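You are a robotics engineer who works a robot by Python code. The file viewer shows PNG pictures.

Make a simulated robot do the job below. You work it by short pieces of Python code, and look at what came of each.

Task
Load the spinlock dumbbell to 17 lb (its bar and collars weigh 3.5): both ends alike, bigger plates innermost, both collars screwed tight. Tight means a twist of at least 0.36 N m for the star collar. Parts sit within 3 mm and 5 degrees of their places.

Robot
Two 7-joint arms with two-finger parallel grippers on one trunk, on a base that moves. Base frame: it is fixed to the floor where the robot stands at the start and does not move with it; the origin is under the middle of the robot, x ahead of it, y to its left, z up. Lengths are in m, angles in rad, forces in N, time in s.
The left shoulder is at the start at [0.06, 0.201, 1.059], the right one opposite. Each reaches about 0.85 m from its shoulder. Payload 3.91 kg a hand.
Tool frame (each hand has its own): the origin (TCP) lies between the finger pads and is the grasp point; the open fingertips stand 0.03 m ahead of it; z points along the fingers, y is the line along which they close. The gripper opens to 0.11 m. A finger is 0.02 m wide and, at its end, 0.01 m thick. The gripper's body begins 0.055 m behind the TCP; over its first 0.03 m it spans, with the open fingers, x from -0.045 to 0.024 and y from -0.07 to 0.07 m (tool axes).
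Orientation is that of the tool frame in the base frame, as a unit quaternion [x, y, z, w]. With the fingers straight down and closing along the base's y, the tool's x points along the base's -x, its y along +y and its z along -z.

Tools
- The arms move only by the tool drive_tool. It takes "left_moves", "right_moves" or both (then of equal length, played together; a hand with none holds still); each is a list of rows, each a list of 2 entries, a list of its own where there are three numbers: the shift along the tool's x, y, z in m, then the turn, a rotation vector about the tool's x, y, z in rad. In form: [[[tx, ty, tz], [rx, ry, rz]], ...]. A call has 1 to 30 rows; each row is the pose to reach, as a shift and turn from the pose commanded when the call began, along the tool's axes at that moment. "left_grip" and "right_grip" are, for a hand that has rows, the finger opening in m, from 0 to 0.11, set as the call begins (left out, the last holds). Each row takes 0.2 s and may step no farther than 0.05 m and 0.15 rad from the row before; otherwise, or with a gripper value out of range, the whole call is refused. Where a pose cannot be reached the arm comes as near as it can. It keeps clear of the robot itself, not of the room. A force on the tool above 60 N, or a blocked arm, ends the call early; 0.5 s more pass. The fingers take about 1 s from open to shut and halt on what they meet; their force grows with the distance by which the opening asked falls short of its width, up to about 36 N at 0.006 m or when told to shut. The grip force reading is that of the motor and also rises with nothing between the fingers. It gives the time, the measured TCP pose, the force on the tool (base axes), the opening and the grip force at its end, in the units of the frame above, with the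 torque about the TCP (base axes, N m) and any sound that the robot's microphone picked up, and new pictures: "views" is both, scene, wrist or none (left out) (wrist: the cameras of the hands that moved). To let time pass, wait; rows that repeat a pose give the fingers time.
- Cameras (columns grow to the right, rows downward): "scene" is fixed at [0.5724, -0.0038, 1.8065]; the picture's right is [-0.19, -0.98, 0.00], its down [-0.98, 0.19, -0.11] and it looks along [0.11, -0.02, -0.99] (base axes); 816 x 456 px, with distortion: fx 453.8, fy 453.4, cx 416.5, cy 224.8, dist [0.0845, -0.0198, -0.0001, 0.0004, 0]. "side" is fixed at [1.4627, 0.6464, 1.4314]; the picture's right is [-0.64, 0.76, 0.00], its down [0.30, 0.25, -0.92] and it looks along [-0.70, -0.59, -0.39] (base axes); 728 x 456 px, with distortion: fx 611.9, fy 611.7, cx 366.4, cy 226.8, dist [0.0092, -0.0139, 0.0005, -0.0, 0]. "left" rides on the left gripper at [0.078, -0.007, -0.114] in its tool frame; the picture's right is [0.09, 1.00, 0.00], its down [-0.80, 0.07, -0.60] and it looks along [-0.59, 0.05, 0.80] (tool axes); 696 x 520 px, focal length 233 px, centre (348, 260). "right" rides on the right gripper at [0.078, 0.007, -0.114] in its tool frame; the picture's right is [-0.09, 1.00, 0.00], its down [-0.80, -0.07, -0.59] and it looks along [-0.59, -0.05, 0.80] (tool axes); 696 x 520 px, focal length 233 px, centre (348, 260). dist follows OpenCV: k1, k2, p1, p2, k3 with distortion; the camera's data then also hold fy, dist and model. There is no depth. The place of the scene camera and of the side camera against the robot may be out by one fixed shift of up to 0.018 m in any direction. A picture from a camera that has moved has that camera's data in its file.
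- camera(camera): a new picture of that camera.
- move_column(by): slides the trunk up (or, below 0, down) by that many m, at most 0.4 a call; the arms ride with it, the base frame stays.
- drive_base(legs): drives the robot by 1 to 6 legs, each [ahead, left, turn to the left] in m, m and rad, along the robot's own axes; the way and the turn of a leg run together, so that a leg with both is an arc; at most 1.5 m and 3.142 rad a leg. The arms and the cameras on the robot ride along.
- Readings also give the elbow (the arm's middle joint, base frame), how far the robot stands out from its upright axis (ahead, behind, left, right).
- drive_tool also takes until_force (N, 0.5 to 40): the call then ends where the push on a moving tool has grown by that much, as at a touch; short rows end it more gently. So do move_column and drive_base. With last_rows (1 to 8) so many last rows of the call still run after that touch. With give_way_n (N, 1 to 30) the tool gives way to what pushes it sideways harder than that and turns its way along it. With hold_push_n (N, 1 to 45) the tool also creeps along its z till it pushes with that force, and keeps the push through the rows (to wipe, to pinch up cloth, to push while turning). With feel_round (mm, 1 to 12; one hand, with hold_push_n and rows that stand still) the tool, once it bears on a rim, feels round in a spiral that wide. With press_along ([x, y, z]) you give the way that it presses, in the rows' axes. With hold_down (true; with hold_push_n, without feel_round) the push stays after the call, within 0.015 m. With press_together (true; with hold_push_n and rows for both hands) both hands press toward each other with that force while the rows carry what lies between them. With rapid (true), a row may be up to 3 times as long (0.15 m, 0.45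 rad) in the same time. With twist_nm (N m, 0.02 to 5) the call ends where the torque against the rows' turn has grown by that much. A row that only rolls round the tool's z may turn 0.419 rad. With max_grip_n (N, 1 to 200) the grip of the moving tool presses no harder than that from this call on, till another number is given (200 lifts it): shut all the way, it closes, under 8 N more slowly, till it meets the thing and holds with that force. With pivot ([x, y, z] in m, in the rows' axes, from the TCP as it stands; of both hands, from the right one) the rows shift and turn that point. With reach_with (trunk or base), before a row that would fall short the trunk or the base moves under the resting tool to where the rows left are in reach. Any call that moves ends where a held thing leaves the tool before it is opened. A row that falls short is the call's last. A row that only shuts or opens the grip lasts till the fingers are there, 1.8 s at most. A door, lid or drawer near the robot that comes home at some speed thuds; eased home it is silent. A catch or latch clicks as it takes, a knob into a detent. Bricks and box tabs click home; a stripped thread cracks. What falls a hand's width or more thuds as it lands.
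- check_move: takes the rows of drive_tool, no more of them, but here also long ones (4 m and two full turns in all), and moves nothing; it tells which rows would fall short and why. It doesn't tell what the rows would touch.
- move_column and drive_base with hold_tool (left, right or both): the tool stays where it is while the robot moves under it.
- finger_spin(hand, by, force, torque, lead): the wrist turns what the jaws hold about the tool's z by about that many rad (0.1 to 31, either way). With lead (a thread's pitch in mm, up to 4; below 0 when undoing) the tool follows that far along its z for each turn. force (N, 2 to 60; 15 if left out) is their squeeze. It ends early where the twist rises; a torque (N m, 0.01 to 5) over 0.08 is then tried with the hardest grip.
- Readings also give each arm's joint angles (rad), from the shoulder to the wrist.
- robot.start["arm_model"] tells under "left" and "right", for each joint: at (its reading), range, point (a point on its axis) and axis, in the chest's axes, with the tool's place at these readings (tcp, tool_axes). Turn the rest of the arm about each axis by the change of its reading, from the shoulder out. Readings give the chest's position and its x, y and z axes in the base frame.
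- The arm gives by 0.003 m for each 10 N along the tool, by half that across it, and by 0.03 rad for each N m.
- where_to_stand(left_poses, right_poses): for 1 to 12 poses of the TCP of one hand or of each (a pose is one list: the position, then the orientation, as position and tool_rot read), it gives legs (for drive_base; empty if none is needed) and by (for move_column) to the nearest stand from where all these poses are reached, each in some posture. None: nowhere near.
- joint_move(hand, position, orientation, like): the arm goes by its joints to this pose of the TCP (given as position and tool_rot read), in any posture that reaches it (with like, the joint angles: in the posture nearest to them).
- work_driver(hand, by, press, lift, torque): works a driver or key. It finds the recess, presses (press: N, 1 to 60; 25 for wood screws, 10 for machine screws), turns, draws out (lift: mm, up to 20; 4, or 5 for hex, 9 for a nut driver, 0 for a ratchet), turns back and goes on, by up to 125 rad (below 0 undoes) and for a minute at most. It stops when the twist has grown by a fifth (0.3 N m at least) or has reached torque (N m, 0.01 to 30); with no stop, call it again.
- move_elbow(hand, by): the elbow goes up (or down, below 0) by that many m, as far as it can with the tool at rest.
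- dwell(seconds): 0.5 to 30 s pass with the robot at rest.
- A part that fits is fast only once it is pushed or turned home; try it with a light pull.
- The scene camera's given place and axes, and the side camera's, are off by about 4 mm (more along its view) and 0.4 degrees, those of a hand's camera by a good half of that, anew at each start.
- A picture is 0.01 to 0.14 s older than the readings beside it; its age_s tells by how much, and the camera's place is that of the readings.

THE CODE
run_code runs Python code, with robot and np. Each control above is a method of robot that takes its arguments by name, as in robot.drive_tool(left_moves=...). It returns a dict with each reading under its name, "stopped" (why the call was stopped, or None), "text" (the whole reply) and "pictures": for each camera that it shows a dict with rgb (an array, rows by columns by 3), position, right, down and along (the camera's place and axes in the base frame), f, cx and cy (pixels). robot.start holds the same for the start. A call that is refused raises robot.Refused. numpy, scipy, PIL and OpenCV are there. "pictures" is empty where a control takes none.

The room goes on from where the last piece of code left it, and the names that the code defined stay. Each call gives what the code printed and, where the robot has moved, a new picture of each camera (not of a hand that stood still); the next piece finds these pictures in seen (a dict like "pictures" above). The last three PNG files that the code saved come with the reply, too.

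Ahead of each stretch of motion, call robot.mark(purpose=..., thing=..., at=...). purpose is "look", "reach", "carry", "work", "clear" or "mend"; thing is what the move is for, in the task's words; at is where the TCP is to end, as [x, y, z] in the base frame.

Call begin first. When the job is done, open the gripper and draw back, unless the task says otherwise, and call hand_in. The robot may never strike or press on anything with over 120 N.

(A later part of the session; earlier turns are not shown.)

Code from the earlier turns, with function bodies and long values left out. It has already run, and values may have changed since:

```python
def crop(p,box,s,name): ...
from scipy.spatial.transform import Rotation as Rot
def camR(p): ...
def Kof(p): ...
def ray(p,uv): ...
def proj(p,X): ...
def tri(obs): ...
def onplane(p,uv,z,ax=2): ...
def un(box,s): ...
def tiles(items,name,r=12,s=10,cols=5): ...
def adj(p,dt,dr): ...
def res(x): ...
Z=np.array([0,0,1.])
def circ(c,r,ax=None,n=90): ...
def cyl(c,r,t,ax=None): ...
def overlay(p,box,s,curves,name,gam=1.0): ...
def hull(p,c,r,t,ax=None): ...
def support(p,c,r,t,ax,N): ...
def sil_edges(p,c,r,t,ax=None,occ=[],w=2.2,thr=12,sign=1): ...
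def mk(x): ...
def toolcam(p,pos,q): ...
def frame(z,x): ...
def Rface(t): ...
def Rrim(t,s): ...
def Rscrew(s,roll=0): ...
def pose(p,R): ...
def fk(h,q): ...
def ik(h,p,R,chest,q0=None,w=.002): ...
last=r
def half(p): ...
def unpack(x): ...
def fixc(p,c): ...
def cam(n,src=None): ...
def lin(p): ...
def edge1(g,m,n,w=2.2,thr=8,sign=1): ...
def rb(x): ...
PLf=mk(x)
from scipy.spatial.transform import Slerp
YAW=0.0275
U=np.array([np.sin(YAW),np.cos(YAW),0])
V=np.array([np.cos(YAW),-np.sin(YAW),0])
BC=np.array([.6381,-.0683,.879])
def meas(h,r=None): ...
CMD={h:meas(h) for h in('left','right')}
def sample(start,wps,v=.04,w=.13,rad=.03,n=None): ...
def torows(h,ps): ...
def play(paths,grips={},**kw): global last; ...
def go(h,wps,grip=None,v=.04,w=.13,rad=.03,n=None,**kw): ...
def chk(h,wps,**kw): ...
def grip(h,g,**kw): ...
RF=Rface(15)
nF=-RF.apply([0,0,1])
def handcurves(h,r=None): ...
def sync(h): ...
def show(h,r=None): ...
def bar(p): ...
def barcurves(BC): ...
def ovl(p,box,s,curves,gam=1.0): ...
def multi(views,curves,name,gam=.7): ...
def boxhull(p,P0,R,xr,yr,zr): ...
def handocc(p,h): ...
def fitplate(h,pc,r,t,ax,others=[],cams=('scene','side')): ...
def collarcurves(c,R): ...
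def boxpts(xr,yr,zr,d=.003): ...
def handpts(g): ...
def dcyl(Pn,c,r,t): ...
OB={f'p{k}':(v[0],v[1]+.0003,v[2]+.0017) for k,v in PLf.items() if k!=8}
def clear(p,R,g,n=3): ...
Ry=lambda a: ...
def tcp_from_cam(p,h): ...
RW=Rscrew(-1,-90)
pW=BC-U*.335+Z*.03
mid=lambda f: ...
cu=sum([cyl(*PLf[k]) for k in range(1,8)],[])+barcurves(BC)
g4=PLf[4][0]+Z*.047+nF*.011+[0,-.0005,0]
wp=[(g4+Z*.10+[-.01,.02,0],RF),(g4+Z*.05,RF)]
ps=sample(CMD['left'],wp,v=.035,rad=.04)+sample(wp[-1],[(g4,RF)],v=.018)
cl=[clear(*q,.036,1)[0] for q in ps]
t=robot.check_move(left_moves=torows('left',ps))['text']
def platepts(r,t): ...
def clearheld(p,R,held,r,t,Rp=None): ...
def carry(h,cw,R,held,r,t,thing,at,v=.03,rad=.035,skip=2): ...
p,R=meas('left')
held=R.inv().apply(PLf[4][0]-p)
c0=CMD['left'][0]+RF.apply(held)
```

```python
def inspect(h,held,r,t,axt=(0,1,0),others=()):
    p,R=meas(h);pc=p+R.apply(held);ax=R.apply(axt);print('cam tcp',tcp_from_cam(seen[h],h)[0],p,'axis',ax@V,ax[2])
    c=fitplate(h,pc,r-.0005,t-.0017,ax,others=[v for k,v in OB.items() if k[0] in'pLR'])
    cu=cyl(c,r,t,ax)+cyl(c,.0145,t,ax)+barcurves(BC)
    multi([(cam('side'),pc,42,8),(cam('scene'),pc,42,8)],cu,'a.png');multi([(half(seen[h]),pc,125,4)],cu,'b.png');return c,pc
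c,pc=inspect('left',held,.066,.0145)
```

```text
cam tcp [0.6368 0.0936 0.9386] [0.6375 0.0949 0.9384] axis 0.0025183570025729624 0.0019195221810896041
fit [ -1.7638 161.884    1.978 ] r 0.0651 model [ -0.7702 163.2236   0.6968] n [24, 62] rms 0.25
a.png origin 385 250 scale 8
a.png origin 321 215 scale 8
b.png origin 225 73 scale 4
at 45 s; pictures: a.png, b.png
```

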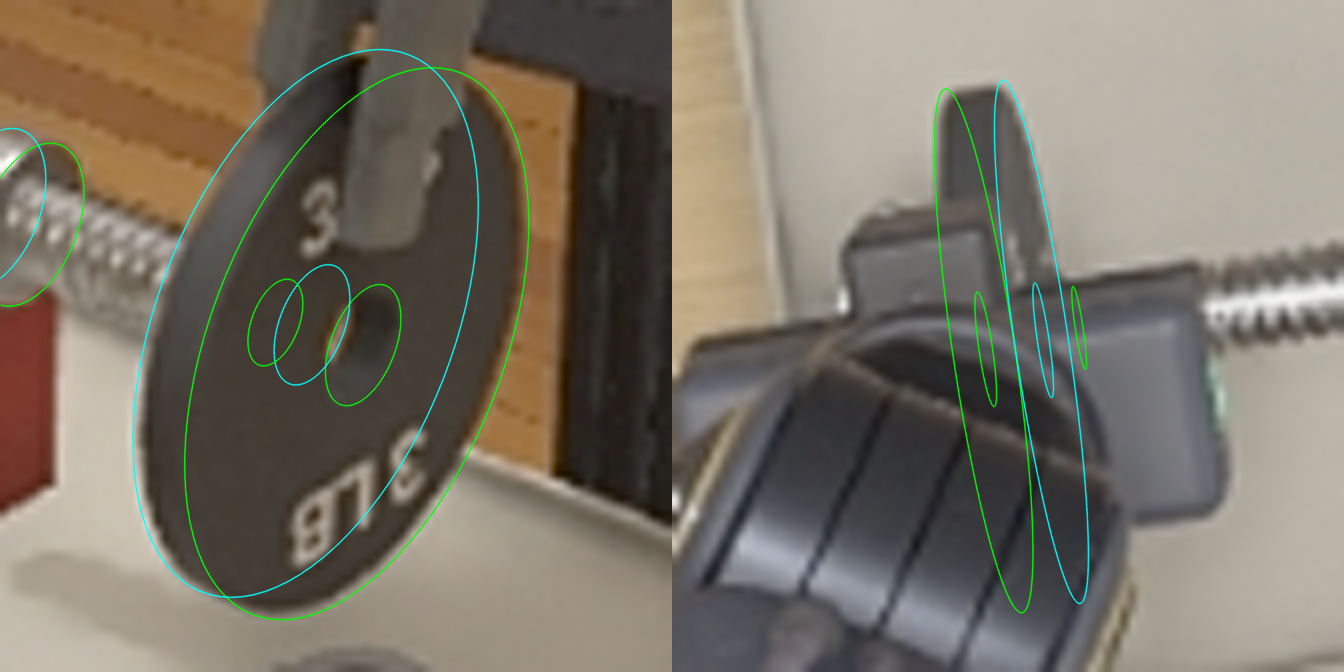

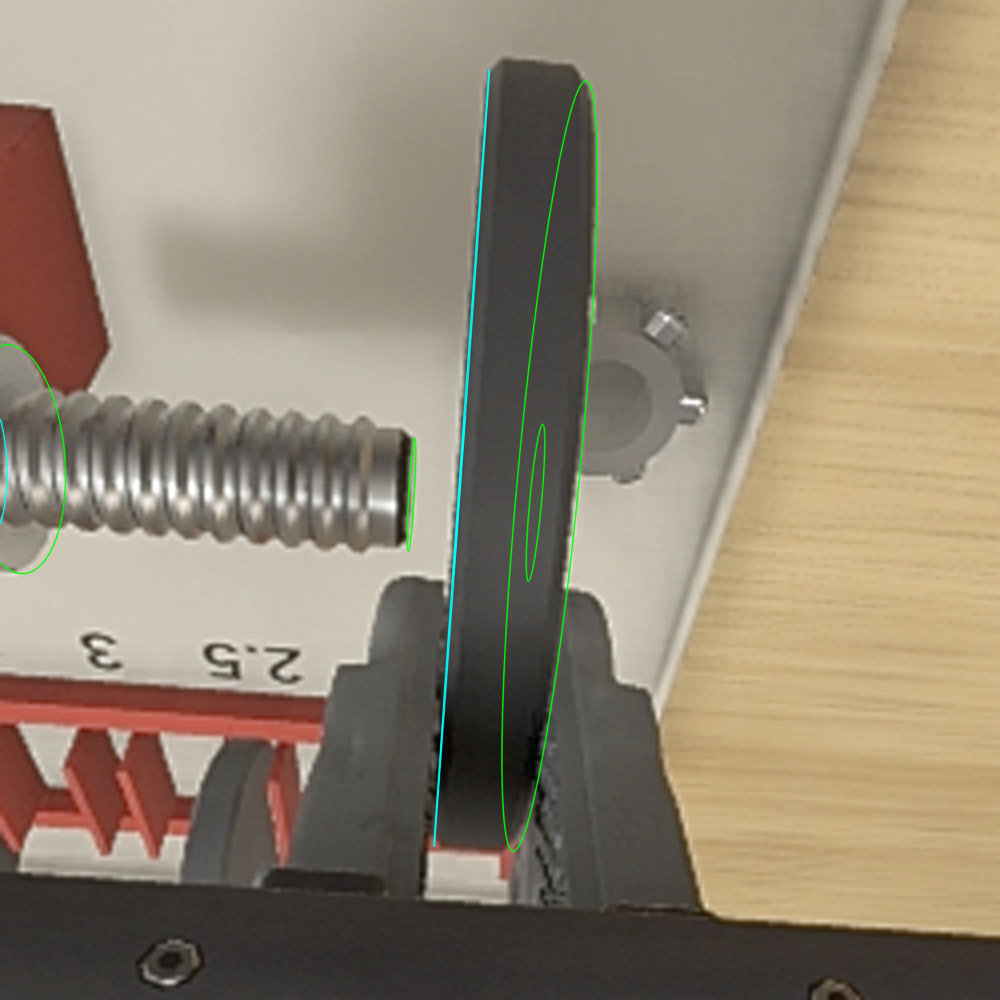

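```python
def slide(h,s,cur,dv,dz,end,thing,uf=6):
    p,R=CMD[h]
    p1=p+V*dv+Z*dz-s*U*.005;p2=p1-s*U*(cur-.005-end)
    robot.mark(purpose='carry',thing=thing,at=list(p2))
    go(h,[(p1,R),(p2,R)],v=.005,rad=.003,until_force=uf)
    p,R=meas(h);print(bar(p+R.apply(held))*1000)
slide('left',1,.162,.0012,-.0015,.0793,'3 lb plate')
```

```text
left t 48.9 stop None pos [0.6362 0.0116 0.9366] err mm [-0.9  0.5 -0.6] rot [0.006 0.003 0.   ] F [-0.4, 1.4, -12.8] T [0.05, 0.06, 0.01] gap 0.0145 35.8 q [-0.529, 0.518, -0.187, 2.056, -0.653, 0.541, 0.852]
[ 0.086  80.1458 -1.1122]
at 49 s; pictures: scene, left, side
```

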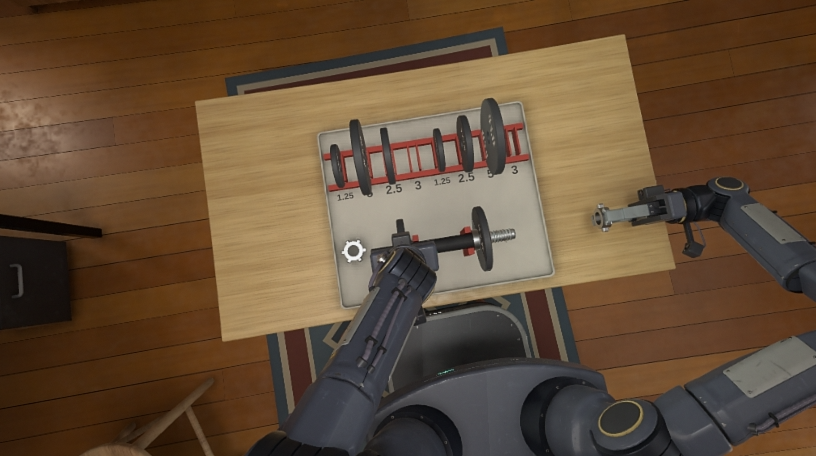

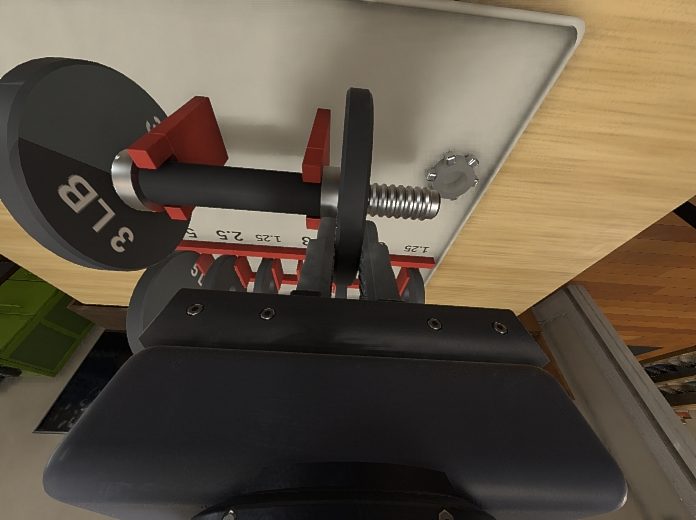

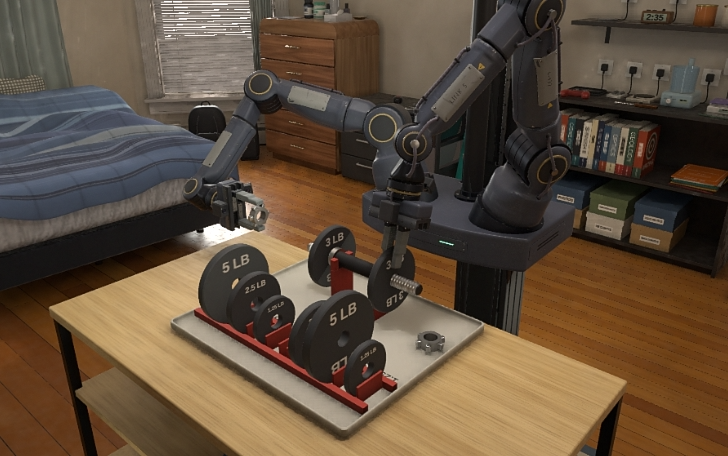

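```python
p,R=CMD['left']
robot.mark(purpose='clear',thing='3 lb plate',at=list(p+Z*.06))
play({'left':[(p-Z*.001,R)]*2},{'left':.036})
OB['L3']=(BC+U*.0795-Z*.002,.066,.0145)
def reach(h,wp,g,R,thing,gap,opening=None,minc=6,v=.035,skip=0):
    ps=sample(CMD[h],wp,v=v,rad=.04)+sample(wp[-1],[(g,R)],v=.018)
    cl=[clear(*q,gap,1)[0] for q in ps];print(len(ps),cl)
    t=robot.check_move(**{h+'_moves':torows(h,ps)})['text'];print(t)
    if 'every row' in t and min(c[0] for c in cl[skip:])>minc:
        robot.mark(purpose='reach',thing=thing,at=list(g));play({h:ps},{h:opening});return not last['stopped']
g3=PLf[3][0]+Z*.046+nF*.015+[.001,0,0]
if last['left_finger_gap']>.03 and reach('left',[(p+Z*.07,RF),(g3+Z*.085-V*.02,RF),(g3+Z*.045,RF)],g3,RF,'2.5 lb plate',.036):grip('left',0.0)
```

```text
left t 49.8 stop None pos [0.6356 0.0097 0.9371] err mm [-1.5 -1.4  0.9] rot [ 0.004 -0.005 -0.   ] F [0.5, 0.2, 0.0] T [0.02, 0.04, 0.01] gap 0.0362 0.1 q [-0.538, 0.522, -0.194, 2.059, -0.661, 0.527, 0.866]
16 [(10.5, 'fing', 'L3'), (10.6, 'fing', 'L3'), (25.0, 'fing', 'L3'), (36.6, 'fing', 'L3'), (48.7, 'fing', 'L3'), (63.8, 'fing', 'p2'), (44.6, 'fing', 'p2'), (30.4, 'fing', 'p2'), (19.0, 'fing', 'p2'), (17.7, 'fing', 'p2'), (14.3, 'fing', 'p2'), (12.8, 'fing', 'p2'), (10.4, 'fing', 'p3'), (10.4, 'fing', 'p3'), (10.4, 'fing', 'p3'), (10.4, 'fing', 'p3')]
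every row is in reach
left t 53.6 stop None pos [0.8411 0.0086 0.9156] err mm [-1.5 -0.6 -1. ] rot [ 0.004 -0.005 -0.   ] F [-1.2, -0.3, 1.1] T [-0.01, 0.02, 0.0] gap 0.0362 0.0 q [-0.276, 0.958, -0.093, 1.237, -0.442, 0.799, 0.438]
left t 54.4 stop None pos [0.8414 0.0085 0.9161] err mm [-1.2 -0.7 -0.5] rot [ 0.005 -0.003  0.002] F [0.1, 1.3, -0.8] T [0.12, 0.01, 0.04] gap 0.0145 36.5 q [-0.279, 0.96, -0.094, 1.236, -0.443, 0.803, 0.44]
    {'left_mean force': [0.0, 0.66, -0.05], 'right_mean force': [0.07, -0.22, -1.45]}
at 54 s; pictures: scene, left, side
```

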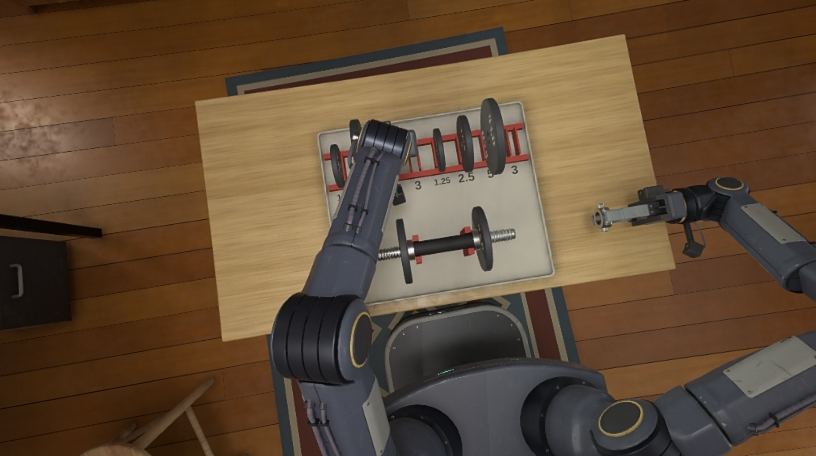

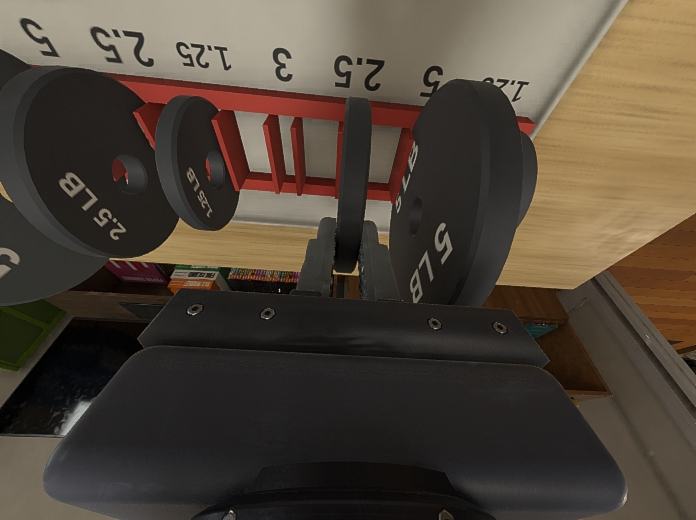

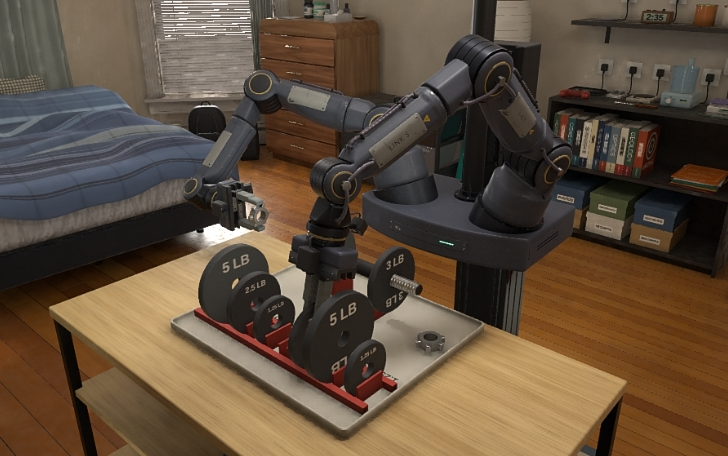

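```python
OB.pop('p3')
p,R=meas('left');held=R.inv().apply(PLf[3][0]-p);held[1]=0;print(held)
c0=CMD['left'][0]+RF.apply(held)
carry('left',[c0+Z*.075,BC+V*.11+U*.105+Z*.11,BC+V*.02+U*.172+Z*.09,BC+U*.162+V*.001],RF,held,.0595,.0145,'2.5 lb plate',BC+U*.113)
```

```text
[0.0118 0.     0.059 ]
15 [(23.5, 'fing', 'p2'), (23.5, 'fing', 'p2'), (27.6, 'fing', 'p2'), (30.7, 'fing', 'p2'), (28.9, 'p2'), (23.2, 'p2'), (15.1, 'p2'), (20.9, 'p2'), (35.8, 'p2'), (32.3, 'bar'), (19.6, 'bar'), (15.9, 'bar'), (12.8, 'bar'), (10.4, 'bar'), (9.3, 'bar')]
every row is in reach
left t 57.9 stop None pos [0.6389 0.0933 0.938 ] err mm [-0.7 -0.4 -1. ] rot [ 0.002  0.001 -0.001] F [-0.3, -0.2, -11.2] T [0.01, 0.02, -0.01] gap 0.0145 36.3 q [-0.325, 0.405, -0.215, 2.101, -0.618, 0.494, 0.586]
at 58 s; pictures: scene, left, side
```

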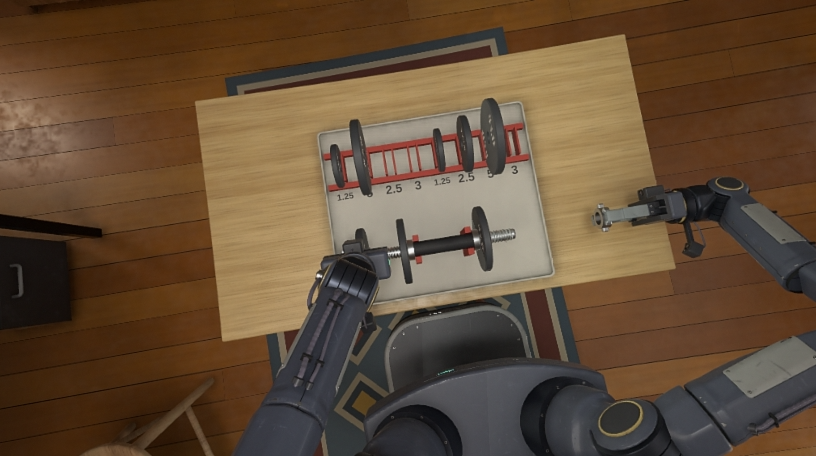

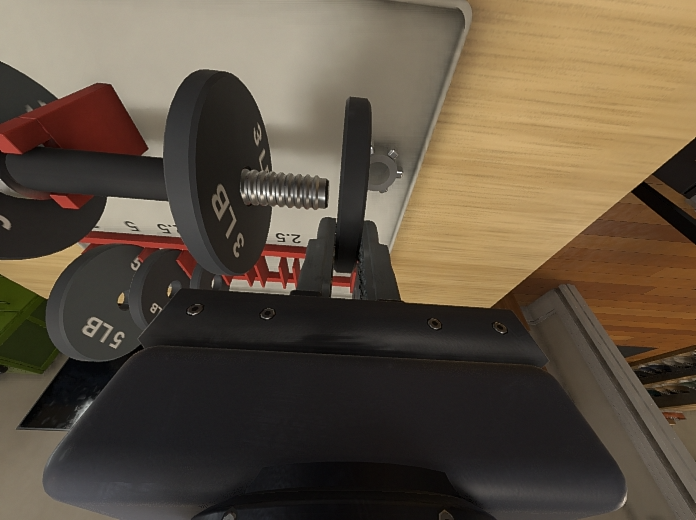

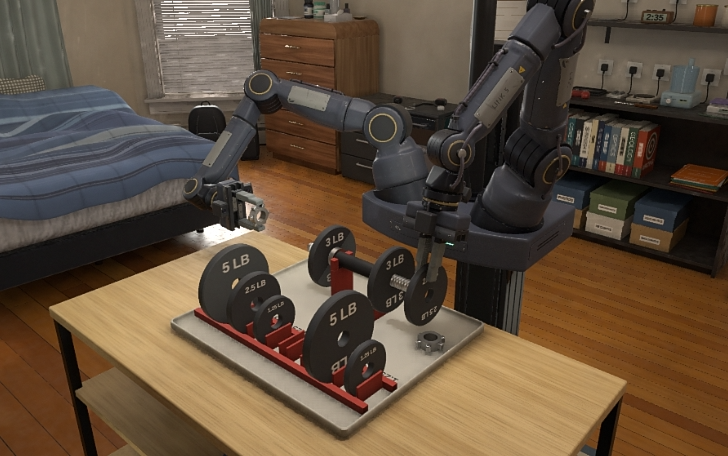

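```python
c,pc=inspect('left',held,.0595,.0145)
```

```text
cam tcp [0.6392 0.0934 0.9376] [0.6389 0.0933 0.938 ] axis 0.0005347515082447524 0.0016593639972057035
fit [ -0.3259 161.1986  -2.7975] r 0.059 model [  0.2113 161.6584  -1.0052] n [18, 56] rms 0.21
a.png origin 384 251 scale 8
a.png origin 321 215 scale 8
b.png origin 224 71 scale 4
at 58 s; pictures: a.png, b.png
```

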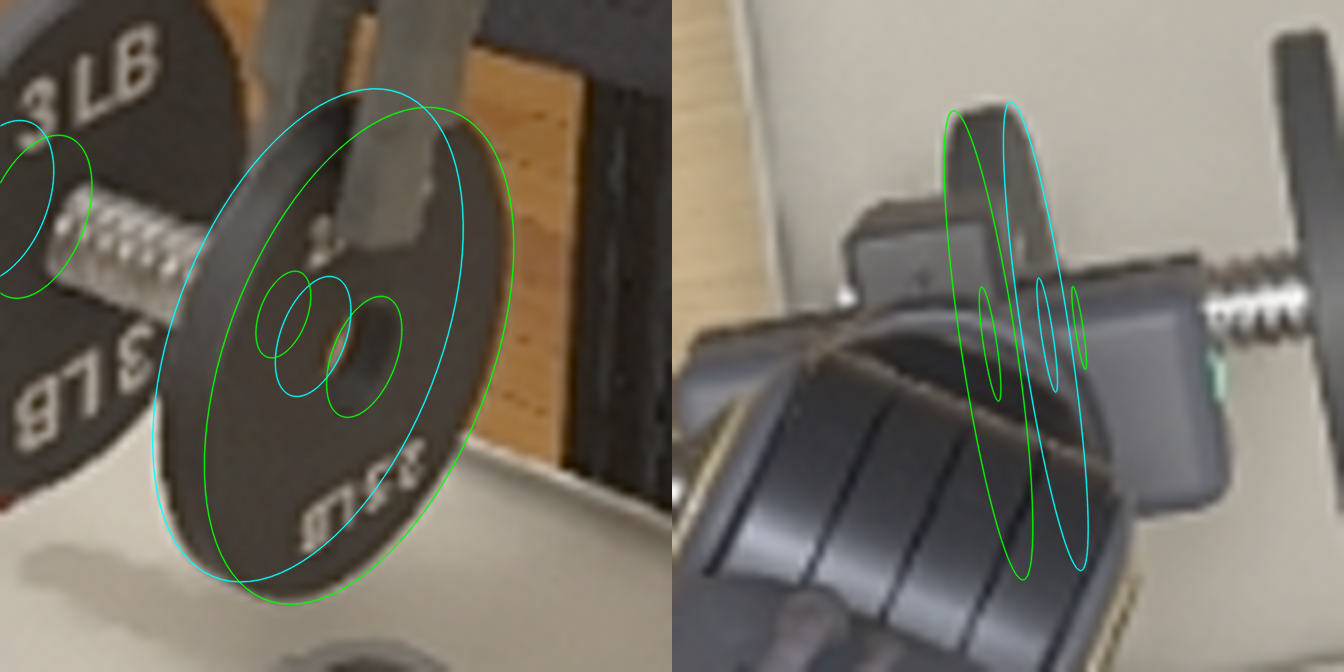

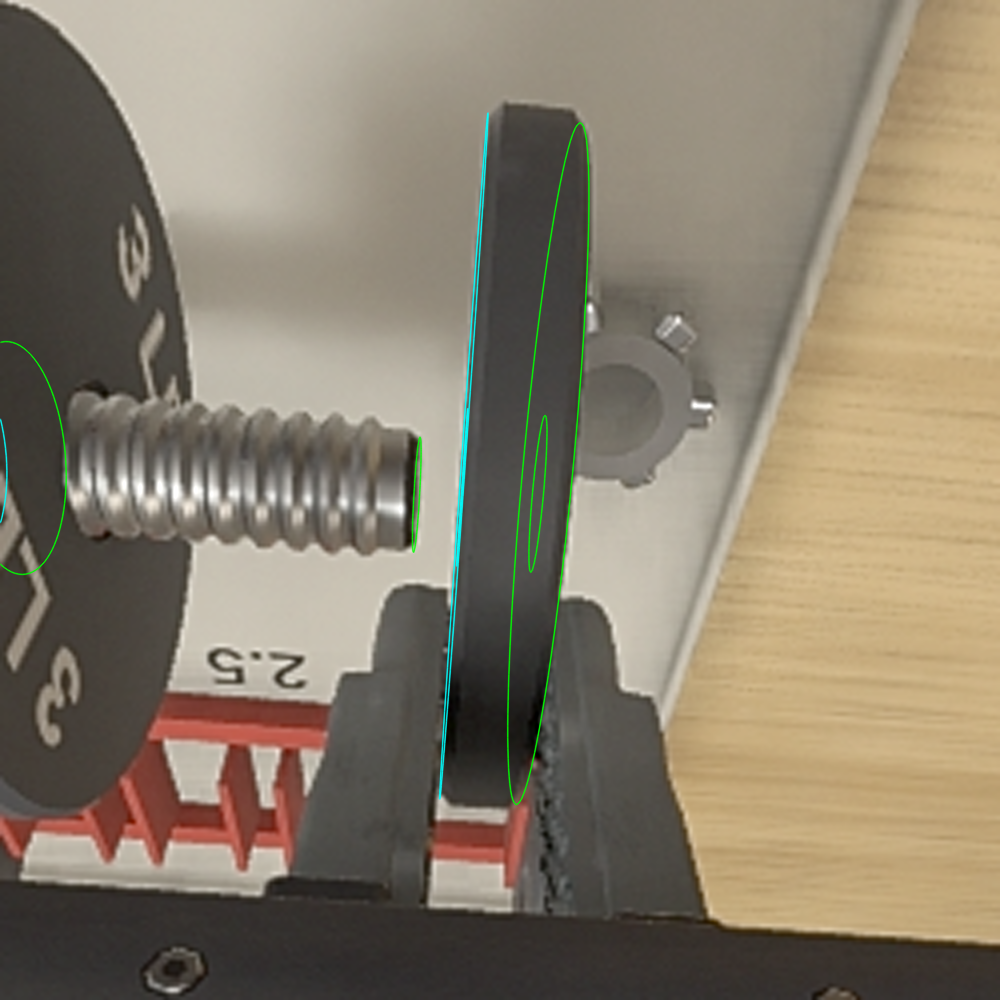

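```python
slide('left',1,.1615,.0003,.0023,.113,'2.5 lb plate')
```

```text
left t 59.7 stop stopped in row 7 (left hand): the force on the tool changed by as much as was asked; the commanded pose now lies on the row's line, as far along as the tool got pos [0.6393 0.0754 0.942 ] err mm [-0.7 -0.4 -1. ] rot [ 0.002  0.001 -0.001] F [-0.4, -0.5, -12.9] T [-0.04, 0.03, -0.03] gap 0.0145 36.1 q [-0.375, 0.419, -0.208, 2.093, -0.62, 0.515, 0.641]
    {'stopped in row 7 (left hand)': "the force on the tool changed by as much as was asked; the commanded pose now lies on the row's line, as far along as the tool got"}
[  1.1069 143.5281   2.9952]
at 60 s; pictures: scene, left, side
```

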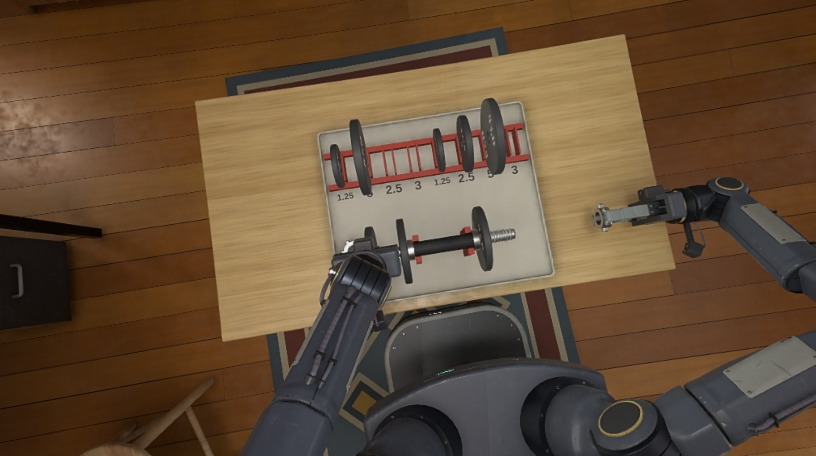

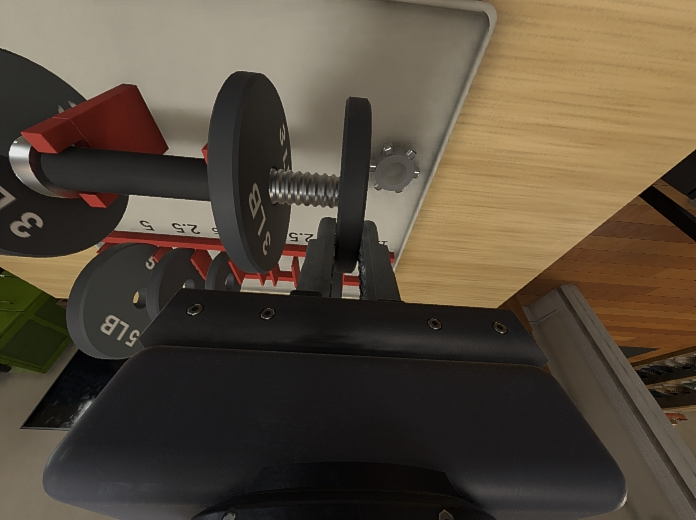

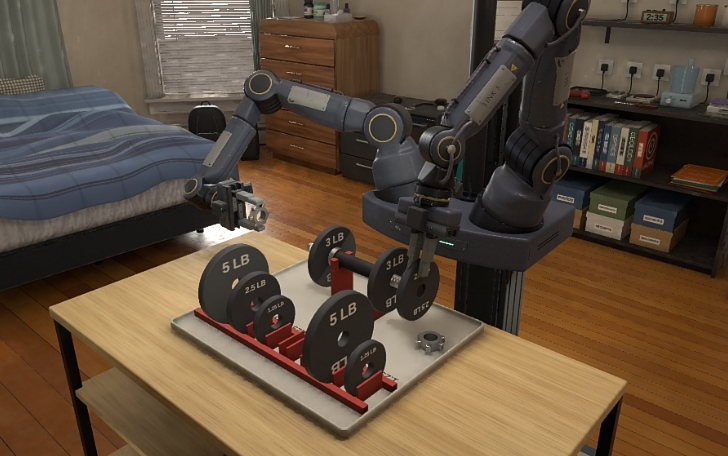

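```python
p=meas('left')[0]
base=BC+V*.0013+Z*.0023-RF.apply(held)
CMD['left']=(base+U*((p-base)@U),RF);print(CMD['left'][0])
def play(paths,grips={},**kw):
    global last
    a={h+'_moves':torows(h,ps) for h,ps in paths.items()};a.update({h+'_grip':g for h,g in grips.items() if g is not None})
    last=robot.drive_tool(**a,**kw)
    for h,ps in paths.items():
        if last['stopped']:
            pm,Rm=meas(h);al=[CMD[h]]+list(ps);best=None
            for (pa,Ra_),(pb,Rb_) in zip(al[:-1],al[1:]):
                sl=Slerp([0,1],Rot.concatenate([Ra_,Rb_]))
                for f in np.linspace(0,1,41):
                    q=(pa+(pb-pa)*f,sl(f));d=np.hypot(np.linalg.norm(q[0]-pm),.1*(q[1]*Rm.inv()).magnitude())
                    if best is None or d<best[0]:best=(d,q)
            CMD[h]=best[1]
        else:CMD[h]=ps[-1]
        show(h)
    return last
p,R=CMD['left'];p1=p-Z*.0017-V*.0005-U*.001;p2=p1-U*(.1425-.113)
play({'left':[(p1,R)]+sample((p1,R),[(p2,R)],v=.005)},until_force=7)
p,R=meas('left');print(bar(p+R.apply(held))*1000)
```

```text
[0.6394 0.0754 0.9413]
left t 62.4 stop stopped in row 9 (left hand): the force on the tool changed by as much as was asked; the commanded pose now lies on the row's line, as far along as the tool got pos [0.6373 0.0436 0.9404] err mm [-0.8 -1.3  0.8] rot [-0.003 -0.003  0.001] F [1.9, 1.0, -9.6] T [-0.02, -0.04, -0.01] gap 0.0145 36.7 q [-0.461, 0.463, -0.211, 2.082, -0.634, 0.517, 0.744]
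    {'stopped in row 9 (left hand)': "the force on the tool changed by as much as was asked; the commanded pose now lies on the row's line, as far along as the tool got"}
[  0.22   111.6886   1.4109]
at 62 s; pictures: scene, left, side
```

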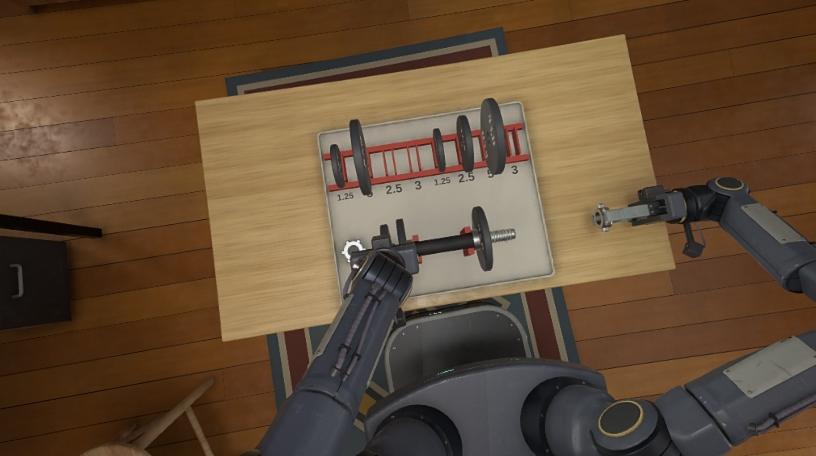

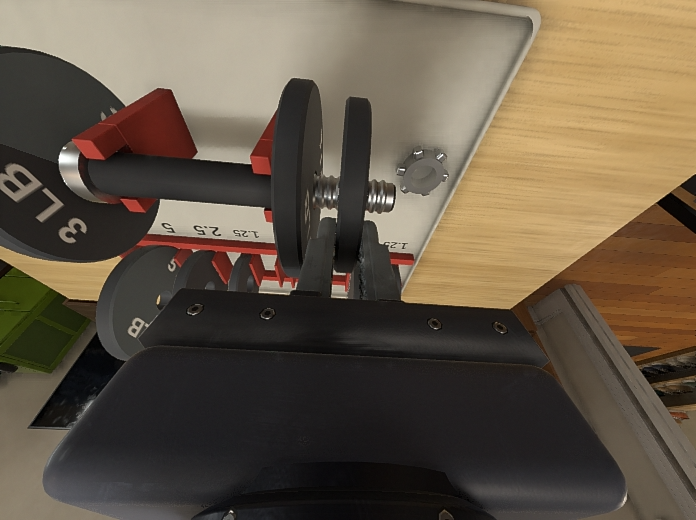

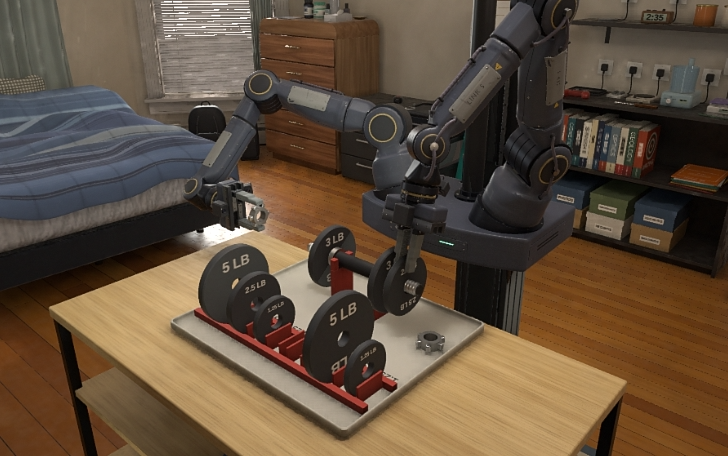

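```python
p,R=CMD['left']
robot.mark(purpose='clear',thing='2.5 lb plate',at=list(p+Z*.045))
play({'left':[(p,R)]*3+sample((p,R),[(p+Z*.045,R)],v=.02)},{'left':.0205})
OB['L25']=(BC+U*.112-Z*.002,.0595,.0145)
g6=PLf[6][0]+Z*.046+nF*.014+[.001,0,0]
if not last['stopped'] and abs(last['left_wrist_force'][2])<3 and reach('left',[(p+Z*.075-U*.01,RF),(g6+Z*.085-V*.02+U*.015,RF),(g6+Z*.045,RF)],g6,RF,'2.5 lb plate',.036,opening=.036):grip('left',0.0)
```

```text
left t 64.7 stop None pos [0.6372 0.0446 0.9849] err mm [-0.9 -0.3  0.3] rot [-0.001 -0.001  0.001] F [0.1, -0.3, -0.2] T [0.02, 0.0, 0.01] gap 0.0205 0.0 q [-0.466, 0.361, -0.164, 2.035, -0.567, 0.67, 0.672]
17 [(22.4, 'fing', 'L3'), (34.4, 'fing', 'L3'), (41.4, 'fing', 'L3'), (46.6, 'fing', 'L3'), (57.9, 'fing', 'L3'), (77.8, 'fing', 'L3'), (88.4, 'fing', 'p6'), (70.7, 'fing', 'p6'), (49.7, 'fing', 'p7'), (29.0, 'fing', 'p7'), (21.3, 'fing', 'p7'), (13.8, 'fing', 'p7'), (12.7, 'fing', 'p7'), (10.4, 'fing', 'p6'), (10.4, 'fing', 'p6'), (10.4, 'fing', 'p6'), (10.4, 'fing', 'p6')]
every row is in reach
left t 68.4 stop None pos [ 0.8372 -0.1563  0.9149] err mm [-1.1 -0.6 -0.7] rot [ 0.004 -0.001 -0.   ] F [-1.0, -0.3, -0.1] T [-0.01, 0.03, 0.0] gap 0.0357 0.0 q [-0.52, 1.206, -0.072, 0.922, -0.431, 0.977, 0.656]
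left t 69.2 stop None pos [ 0.8374 -0.1547  0.9154] err mm [-0.9  1.  -0.2] rot [ 0.004  0.001 -0.   ] F [-0.2, 1.2, 0.7] T [0.04, 0.04, 0.0] gap 0.0145 35.5 q [-0.522, 1.204, -0.073, 0.925, -0.431, 0.979, 0.658]
    {'left_mean force': [0.03, 0.75, -0.39], 'right_mean force': [0.12, 0.04, -1.16]}
at 69 s; pictures: scene, left, side
```

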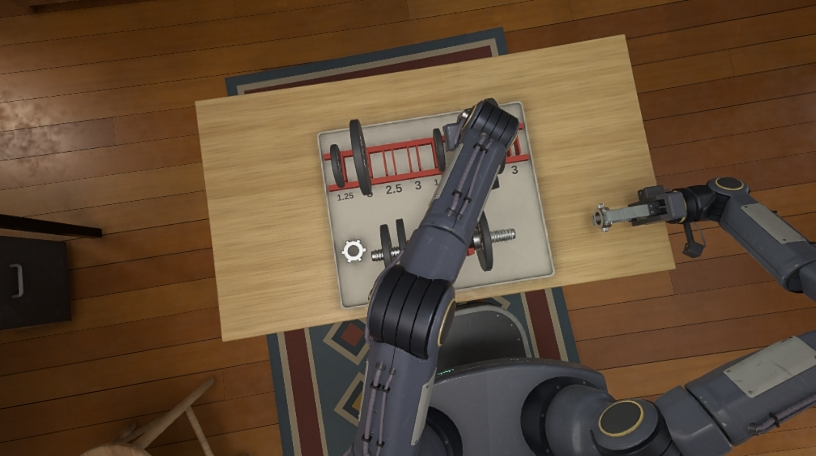

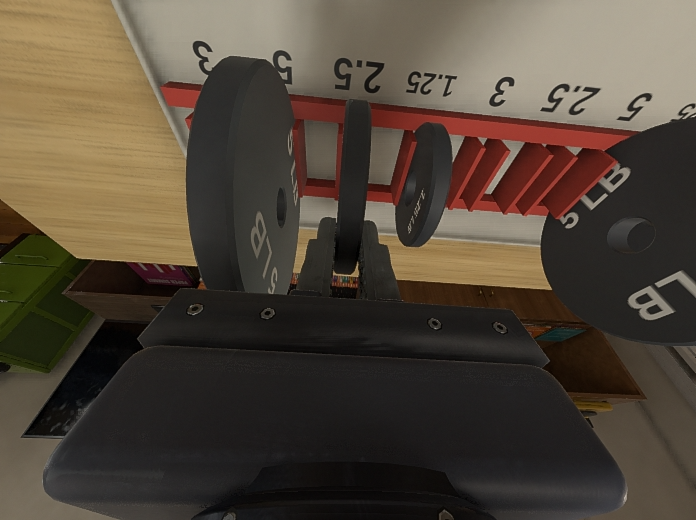

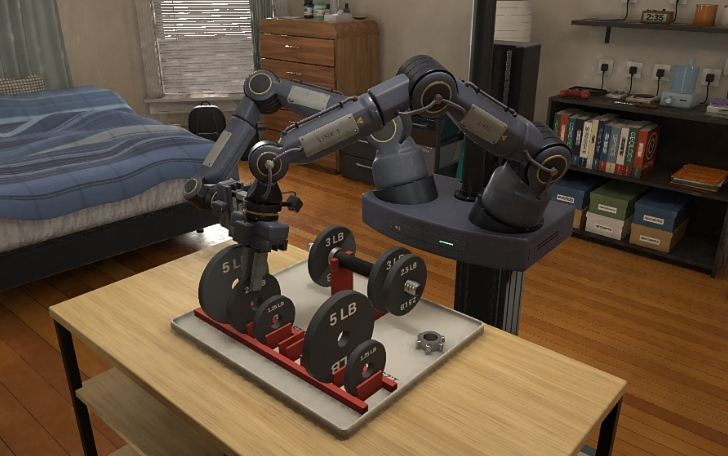

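```python
OB.pop('p6')
p,R=meas('left');held=R.inv().apply(PLf[6][0]-Z*.001-p);held[1]=0;print(held)
c0=CMD['left'][0]+RF.apply(held)
carry('left',[c0+Z*.075,BC+V*.10-U*.105+Z*.105,BC+V*.02-U*.172+Z*.085,BC-U*.162+V*.001],RF,held,.0595,.0145,'2.5 lb plate',BC-U*.113)
```

```text
[0.0121 0.     0.0592]
15 [(23.5, 'fing', 'p7'), (23.5, 'fing', 'p7'), (27.7, 'fing', 'p7'), (29.1, 'fing', 'p7'), (29.3, 'p7'), (23.7, 'p7'), (16.8, 'p7'), (19.0, 'p7'), (33.6, 'p7'), (29.3, 'bar'), (16.9, 'bar'), (15.9, 'bar'), (12.9, 'bar'), (10.4, 'bar'), (9.3, 'bar')]
every row is in reach
left t 72.8 stop None pos [ 0.6301 -0.2299  0.9379] err mm [-1.   0.3 -1.4] rot [ 0.004  0.001 -0.   ] F [0.7, 0.2, -11.4] T [0.0, 0.03, 0.01] gap 0.0145 35.7 q [-0.916, 0.942, -0.094, 1.545, -0.489, 0.799, 1.148]
at 73 s; pictures: scene, left, side
```

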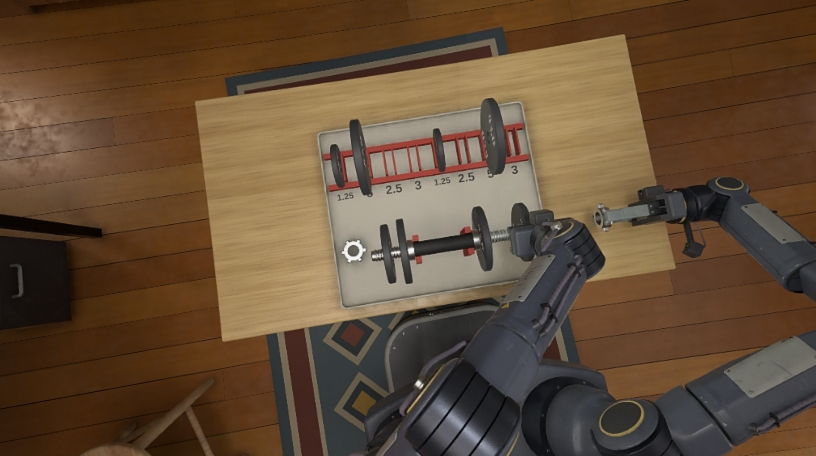

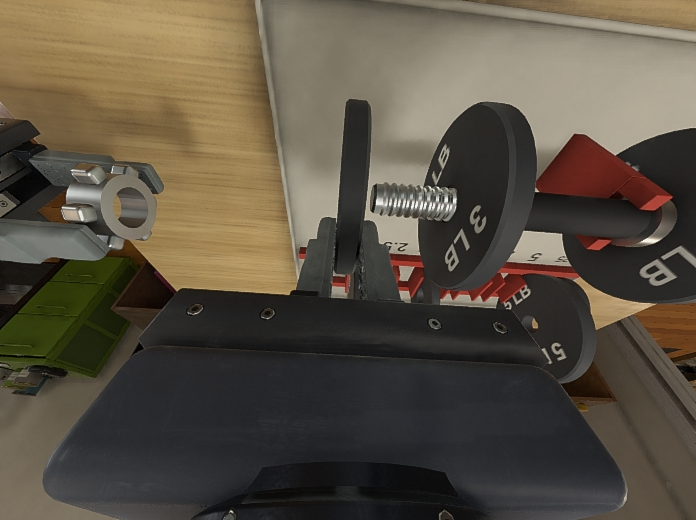

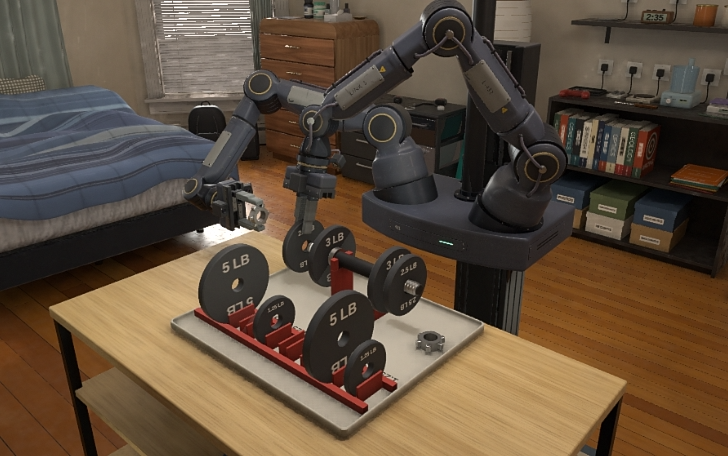

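```python
c,pc=inspect('left',held,.0595,.0145)
Rw=robot.camera(camera='right')['pictures']['right']
multi([(half(Rw),pc,62,8)],cyl(c,.0595,.0145)+cyl(c,.0145,.0145)+cyl(*OB['R3'])+barcurves(BC)[-2:],'c.png')
```

```text
cam tcp [ 0.6317 -0.2311  0.9376] [ 0.6301 -0.2299  0.9379] axis 0.0002746087552810062 0.00364299818750832
fit [   0.4464 -161.8877   -1.9059] r 0.0592 model [  -0.0265 -161.5402   -1.3823] n [31, 41] rms 0.21
a.png origin 263 203 scale 8
a.png origin 480 190 scale 8
b.png origin 226 69 scale 4
c.png origin 259 109 scale 8
at 73 s; pictures: a.png, b.png, c.png
```

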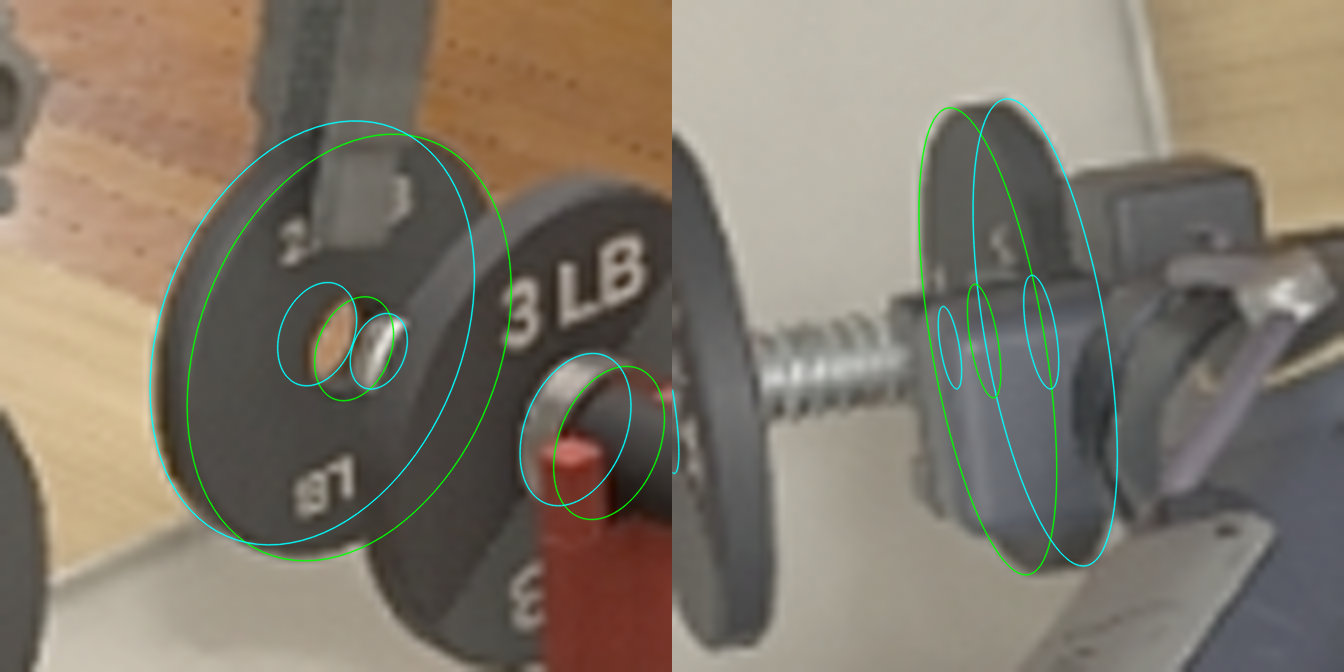

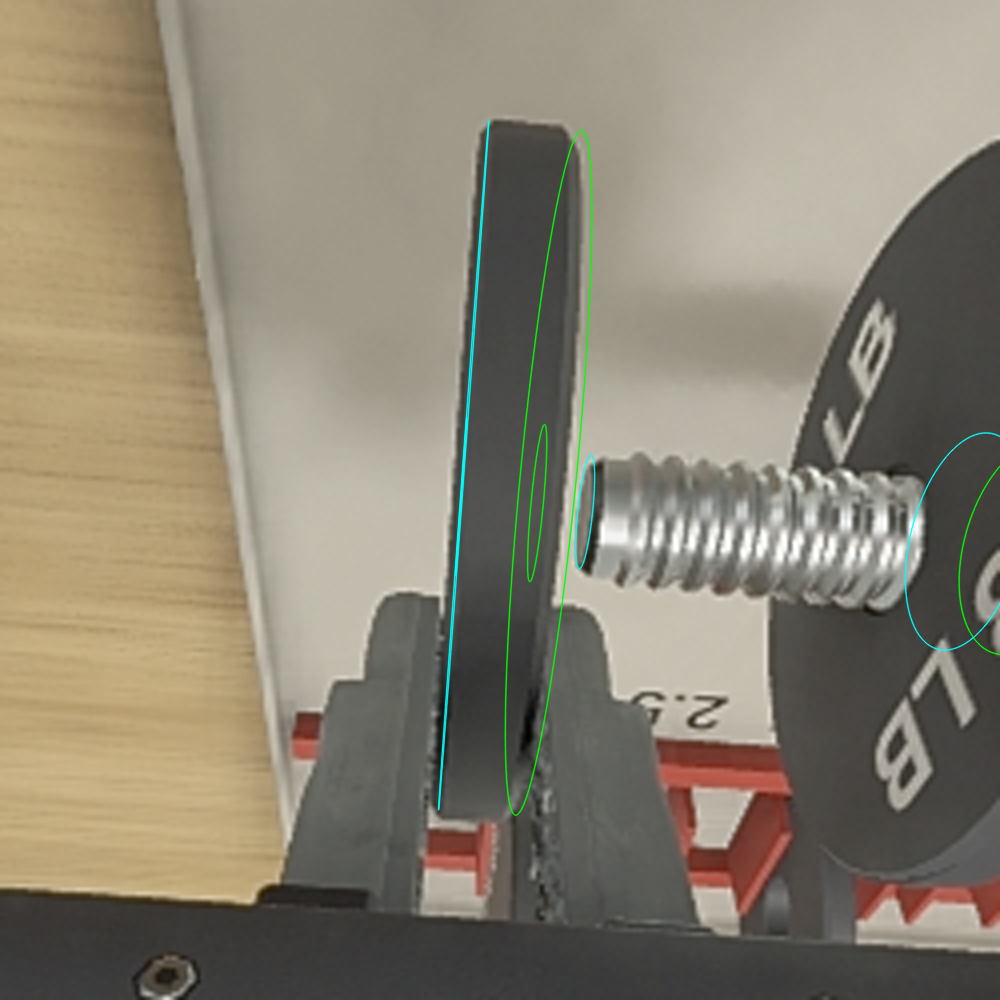

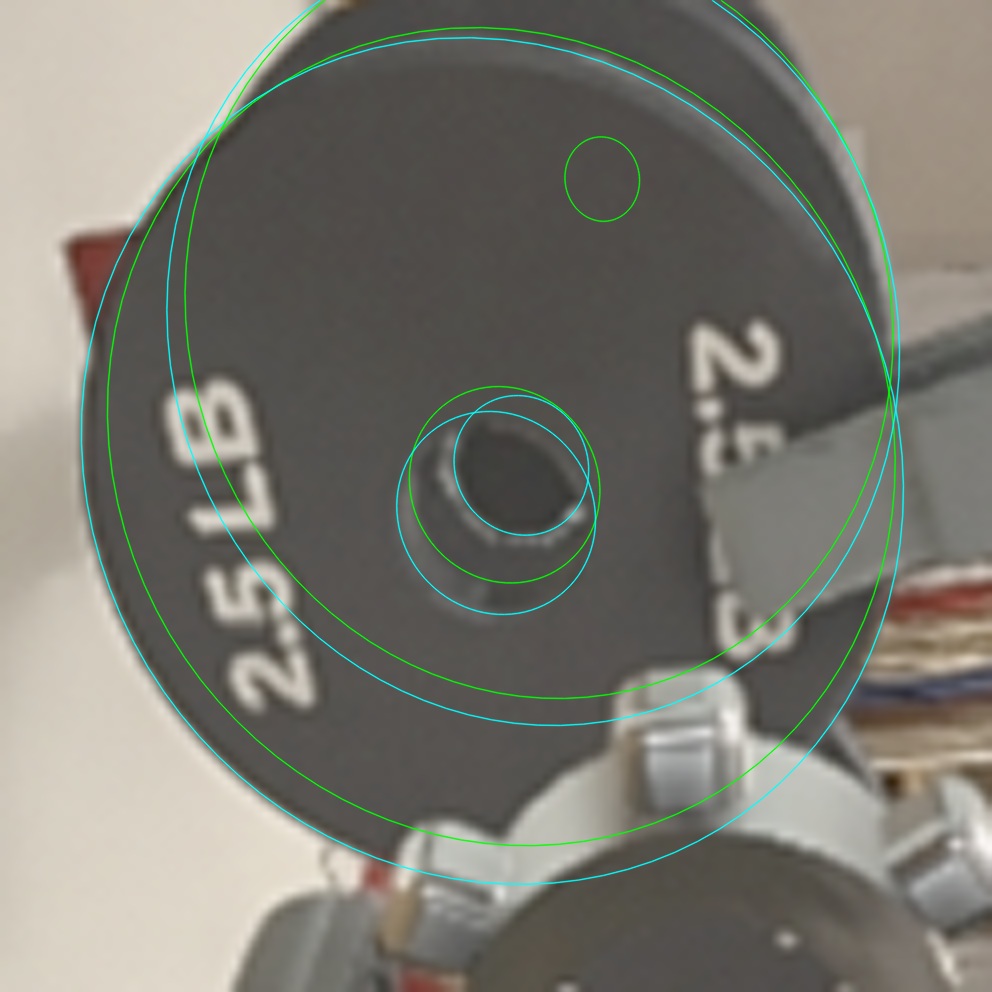

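```python
Lcol=seen['left']
slide('left',-1,.162,.0002,.001,.113,'2.5 lb plate',uf=8)
```

```text
left t 75.5 stop None pos [ 0.6325 -0.1816  0.9404] err mm [-0.1 -0.4  0.1] rot [ 0.004  0.001 -0.   ] F [-0.2, 1.0, -10.8] T [0.02, -0.03, -0.04] gap 0.0145 35.8 q [-0.869, 0.846, -0.122, 1.684, -0.513, 0.733, 1.114]
[   1.0445 -113.1925    1.1177]
at 76 s; pictures: scene, left, side
```

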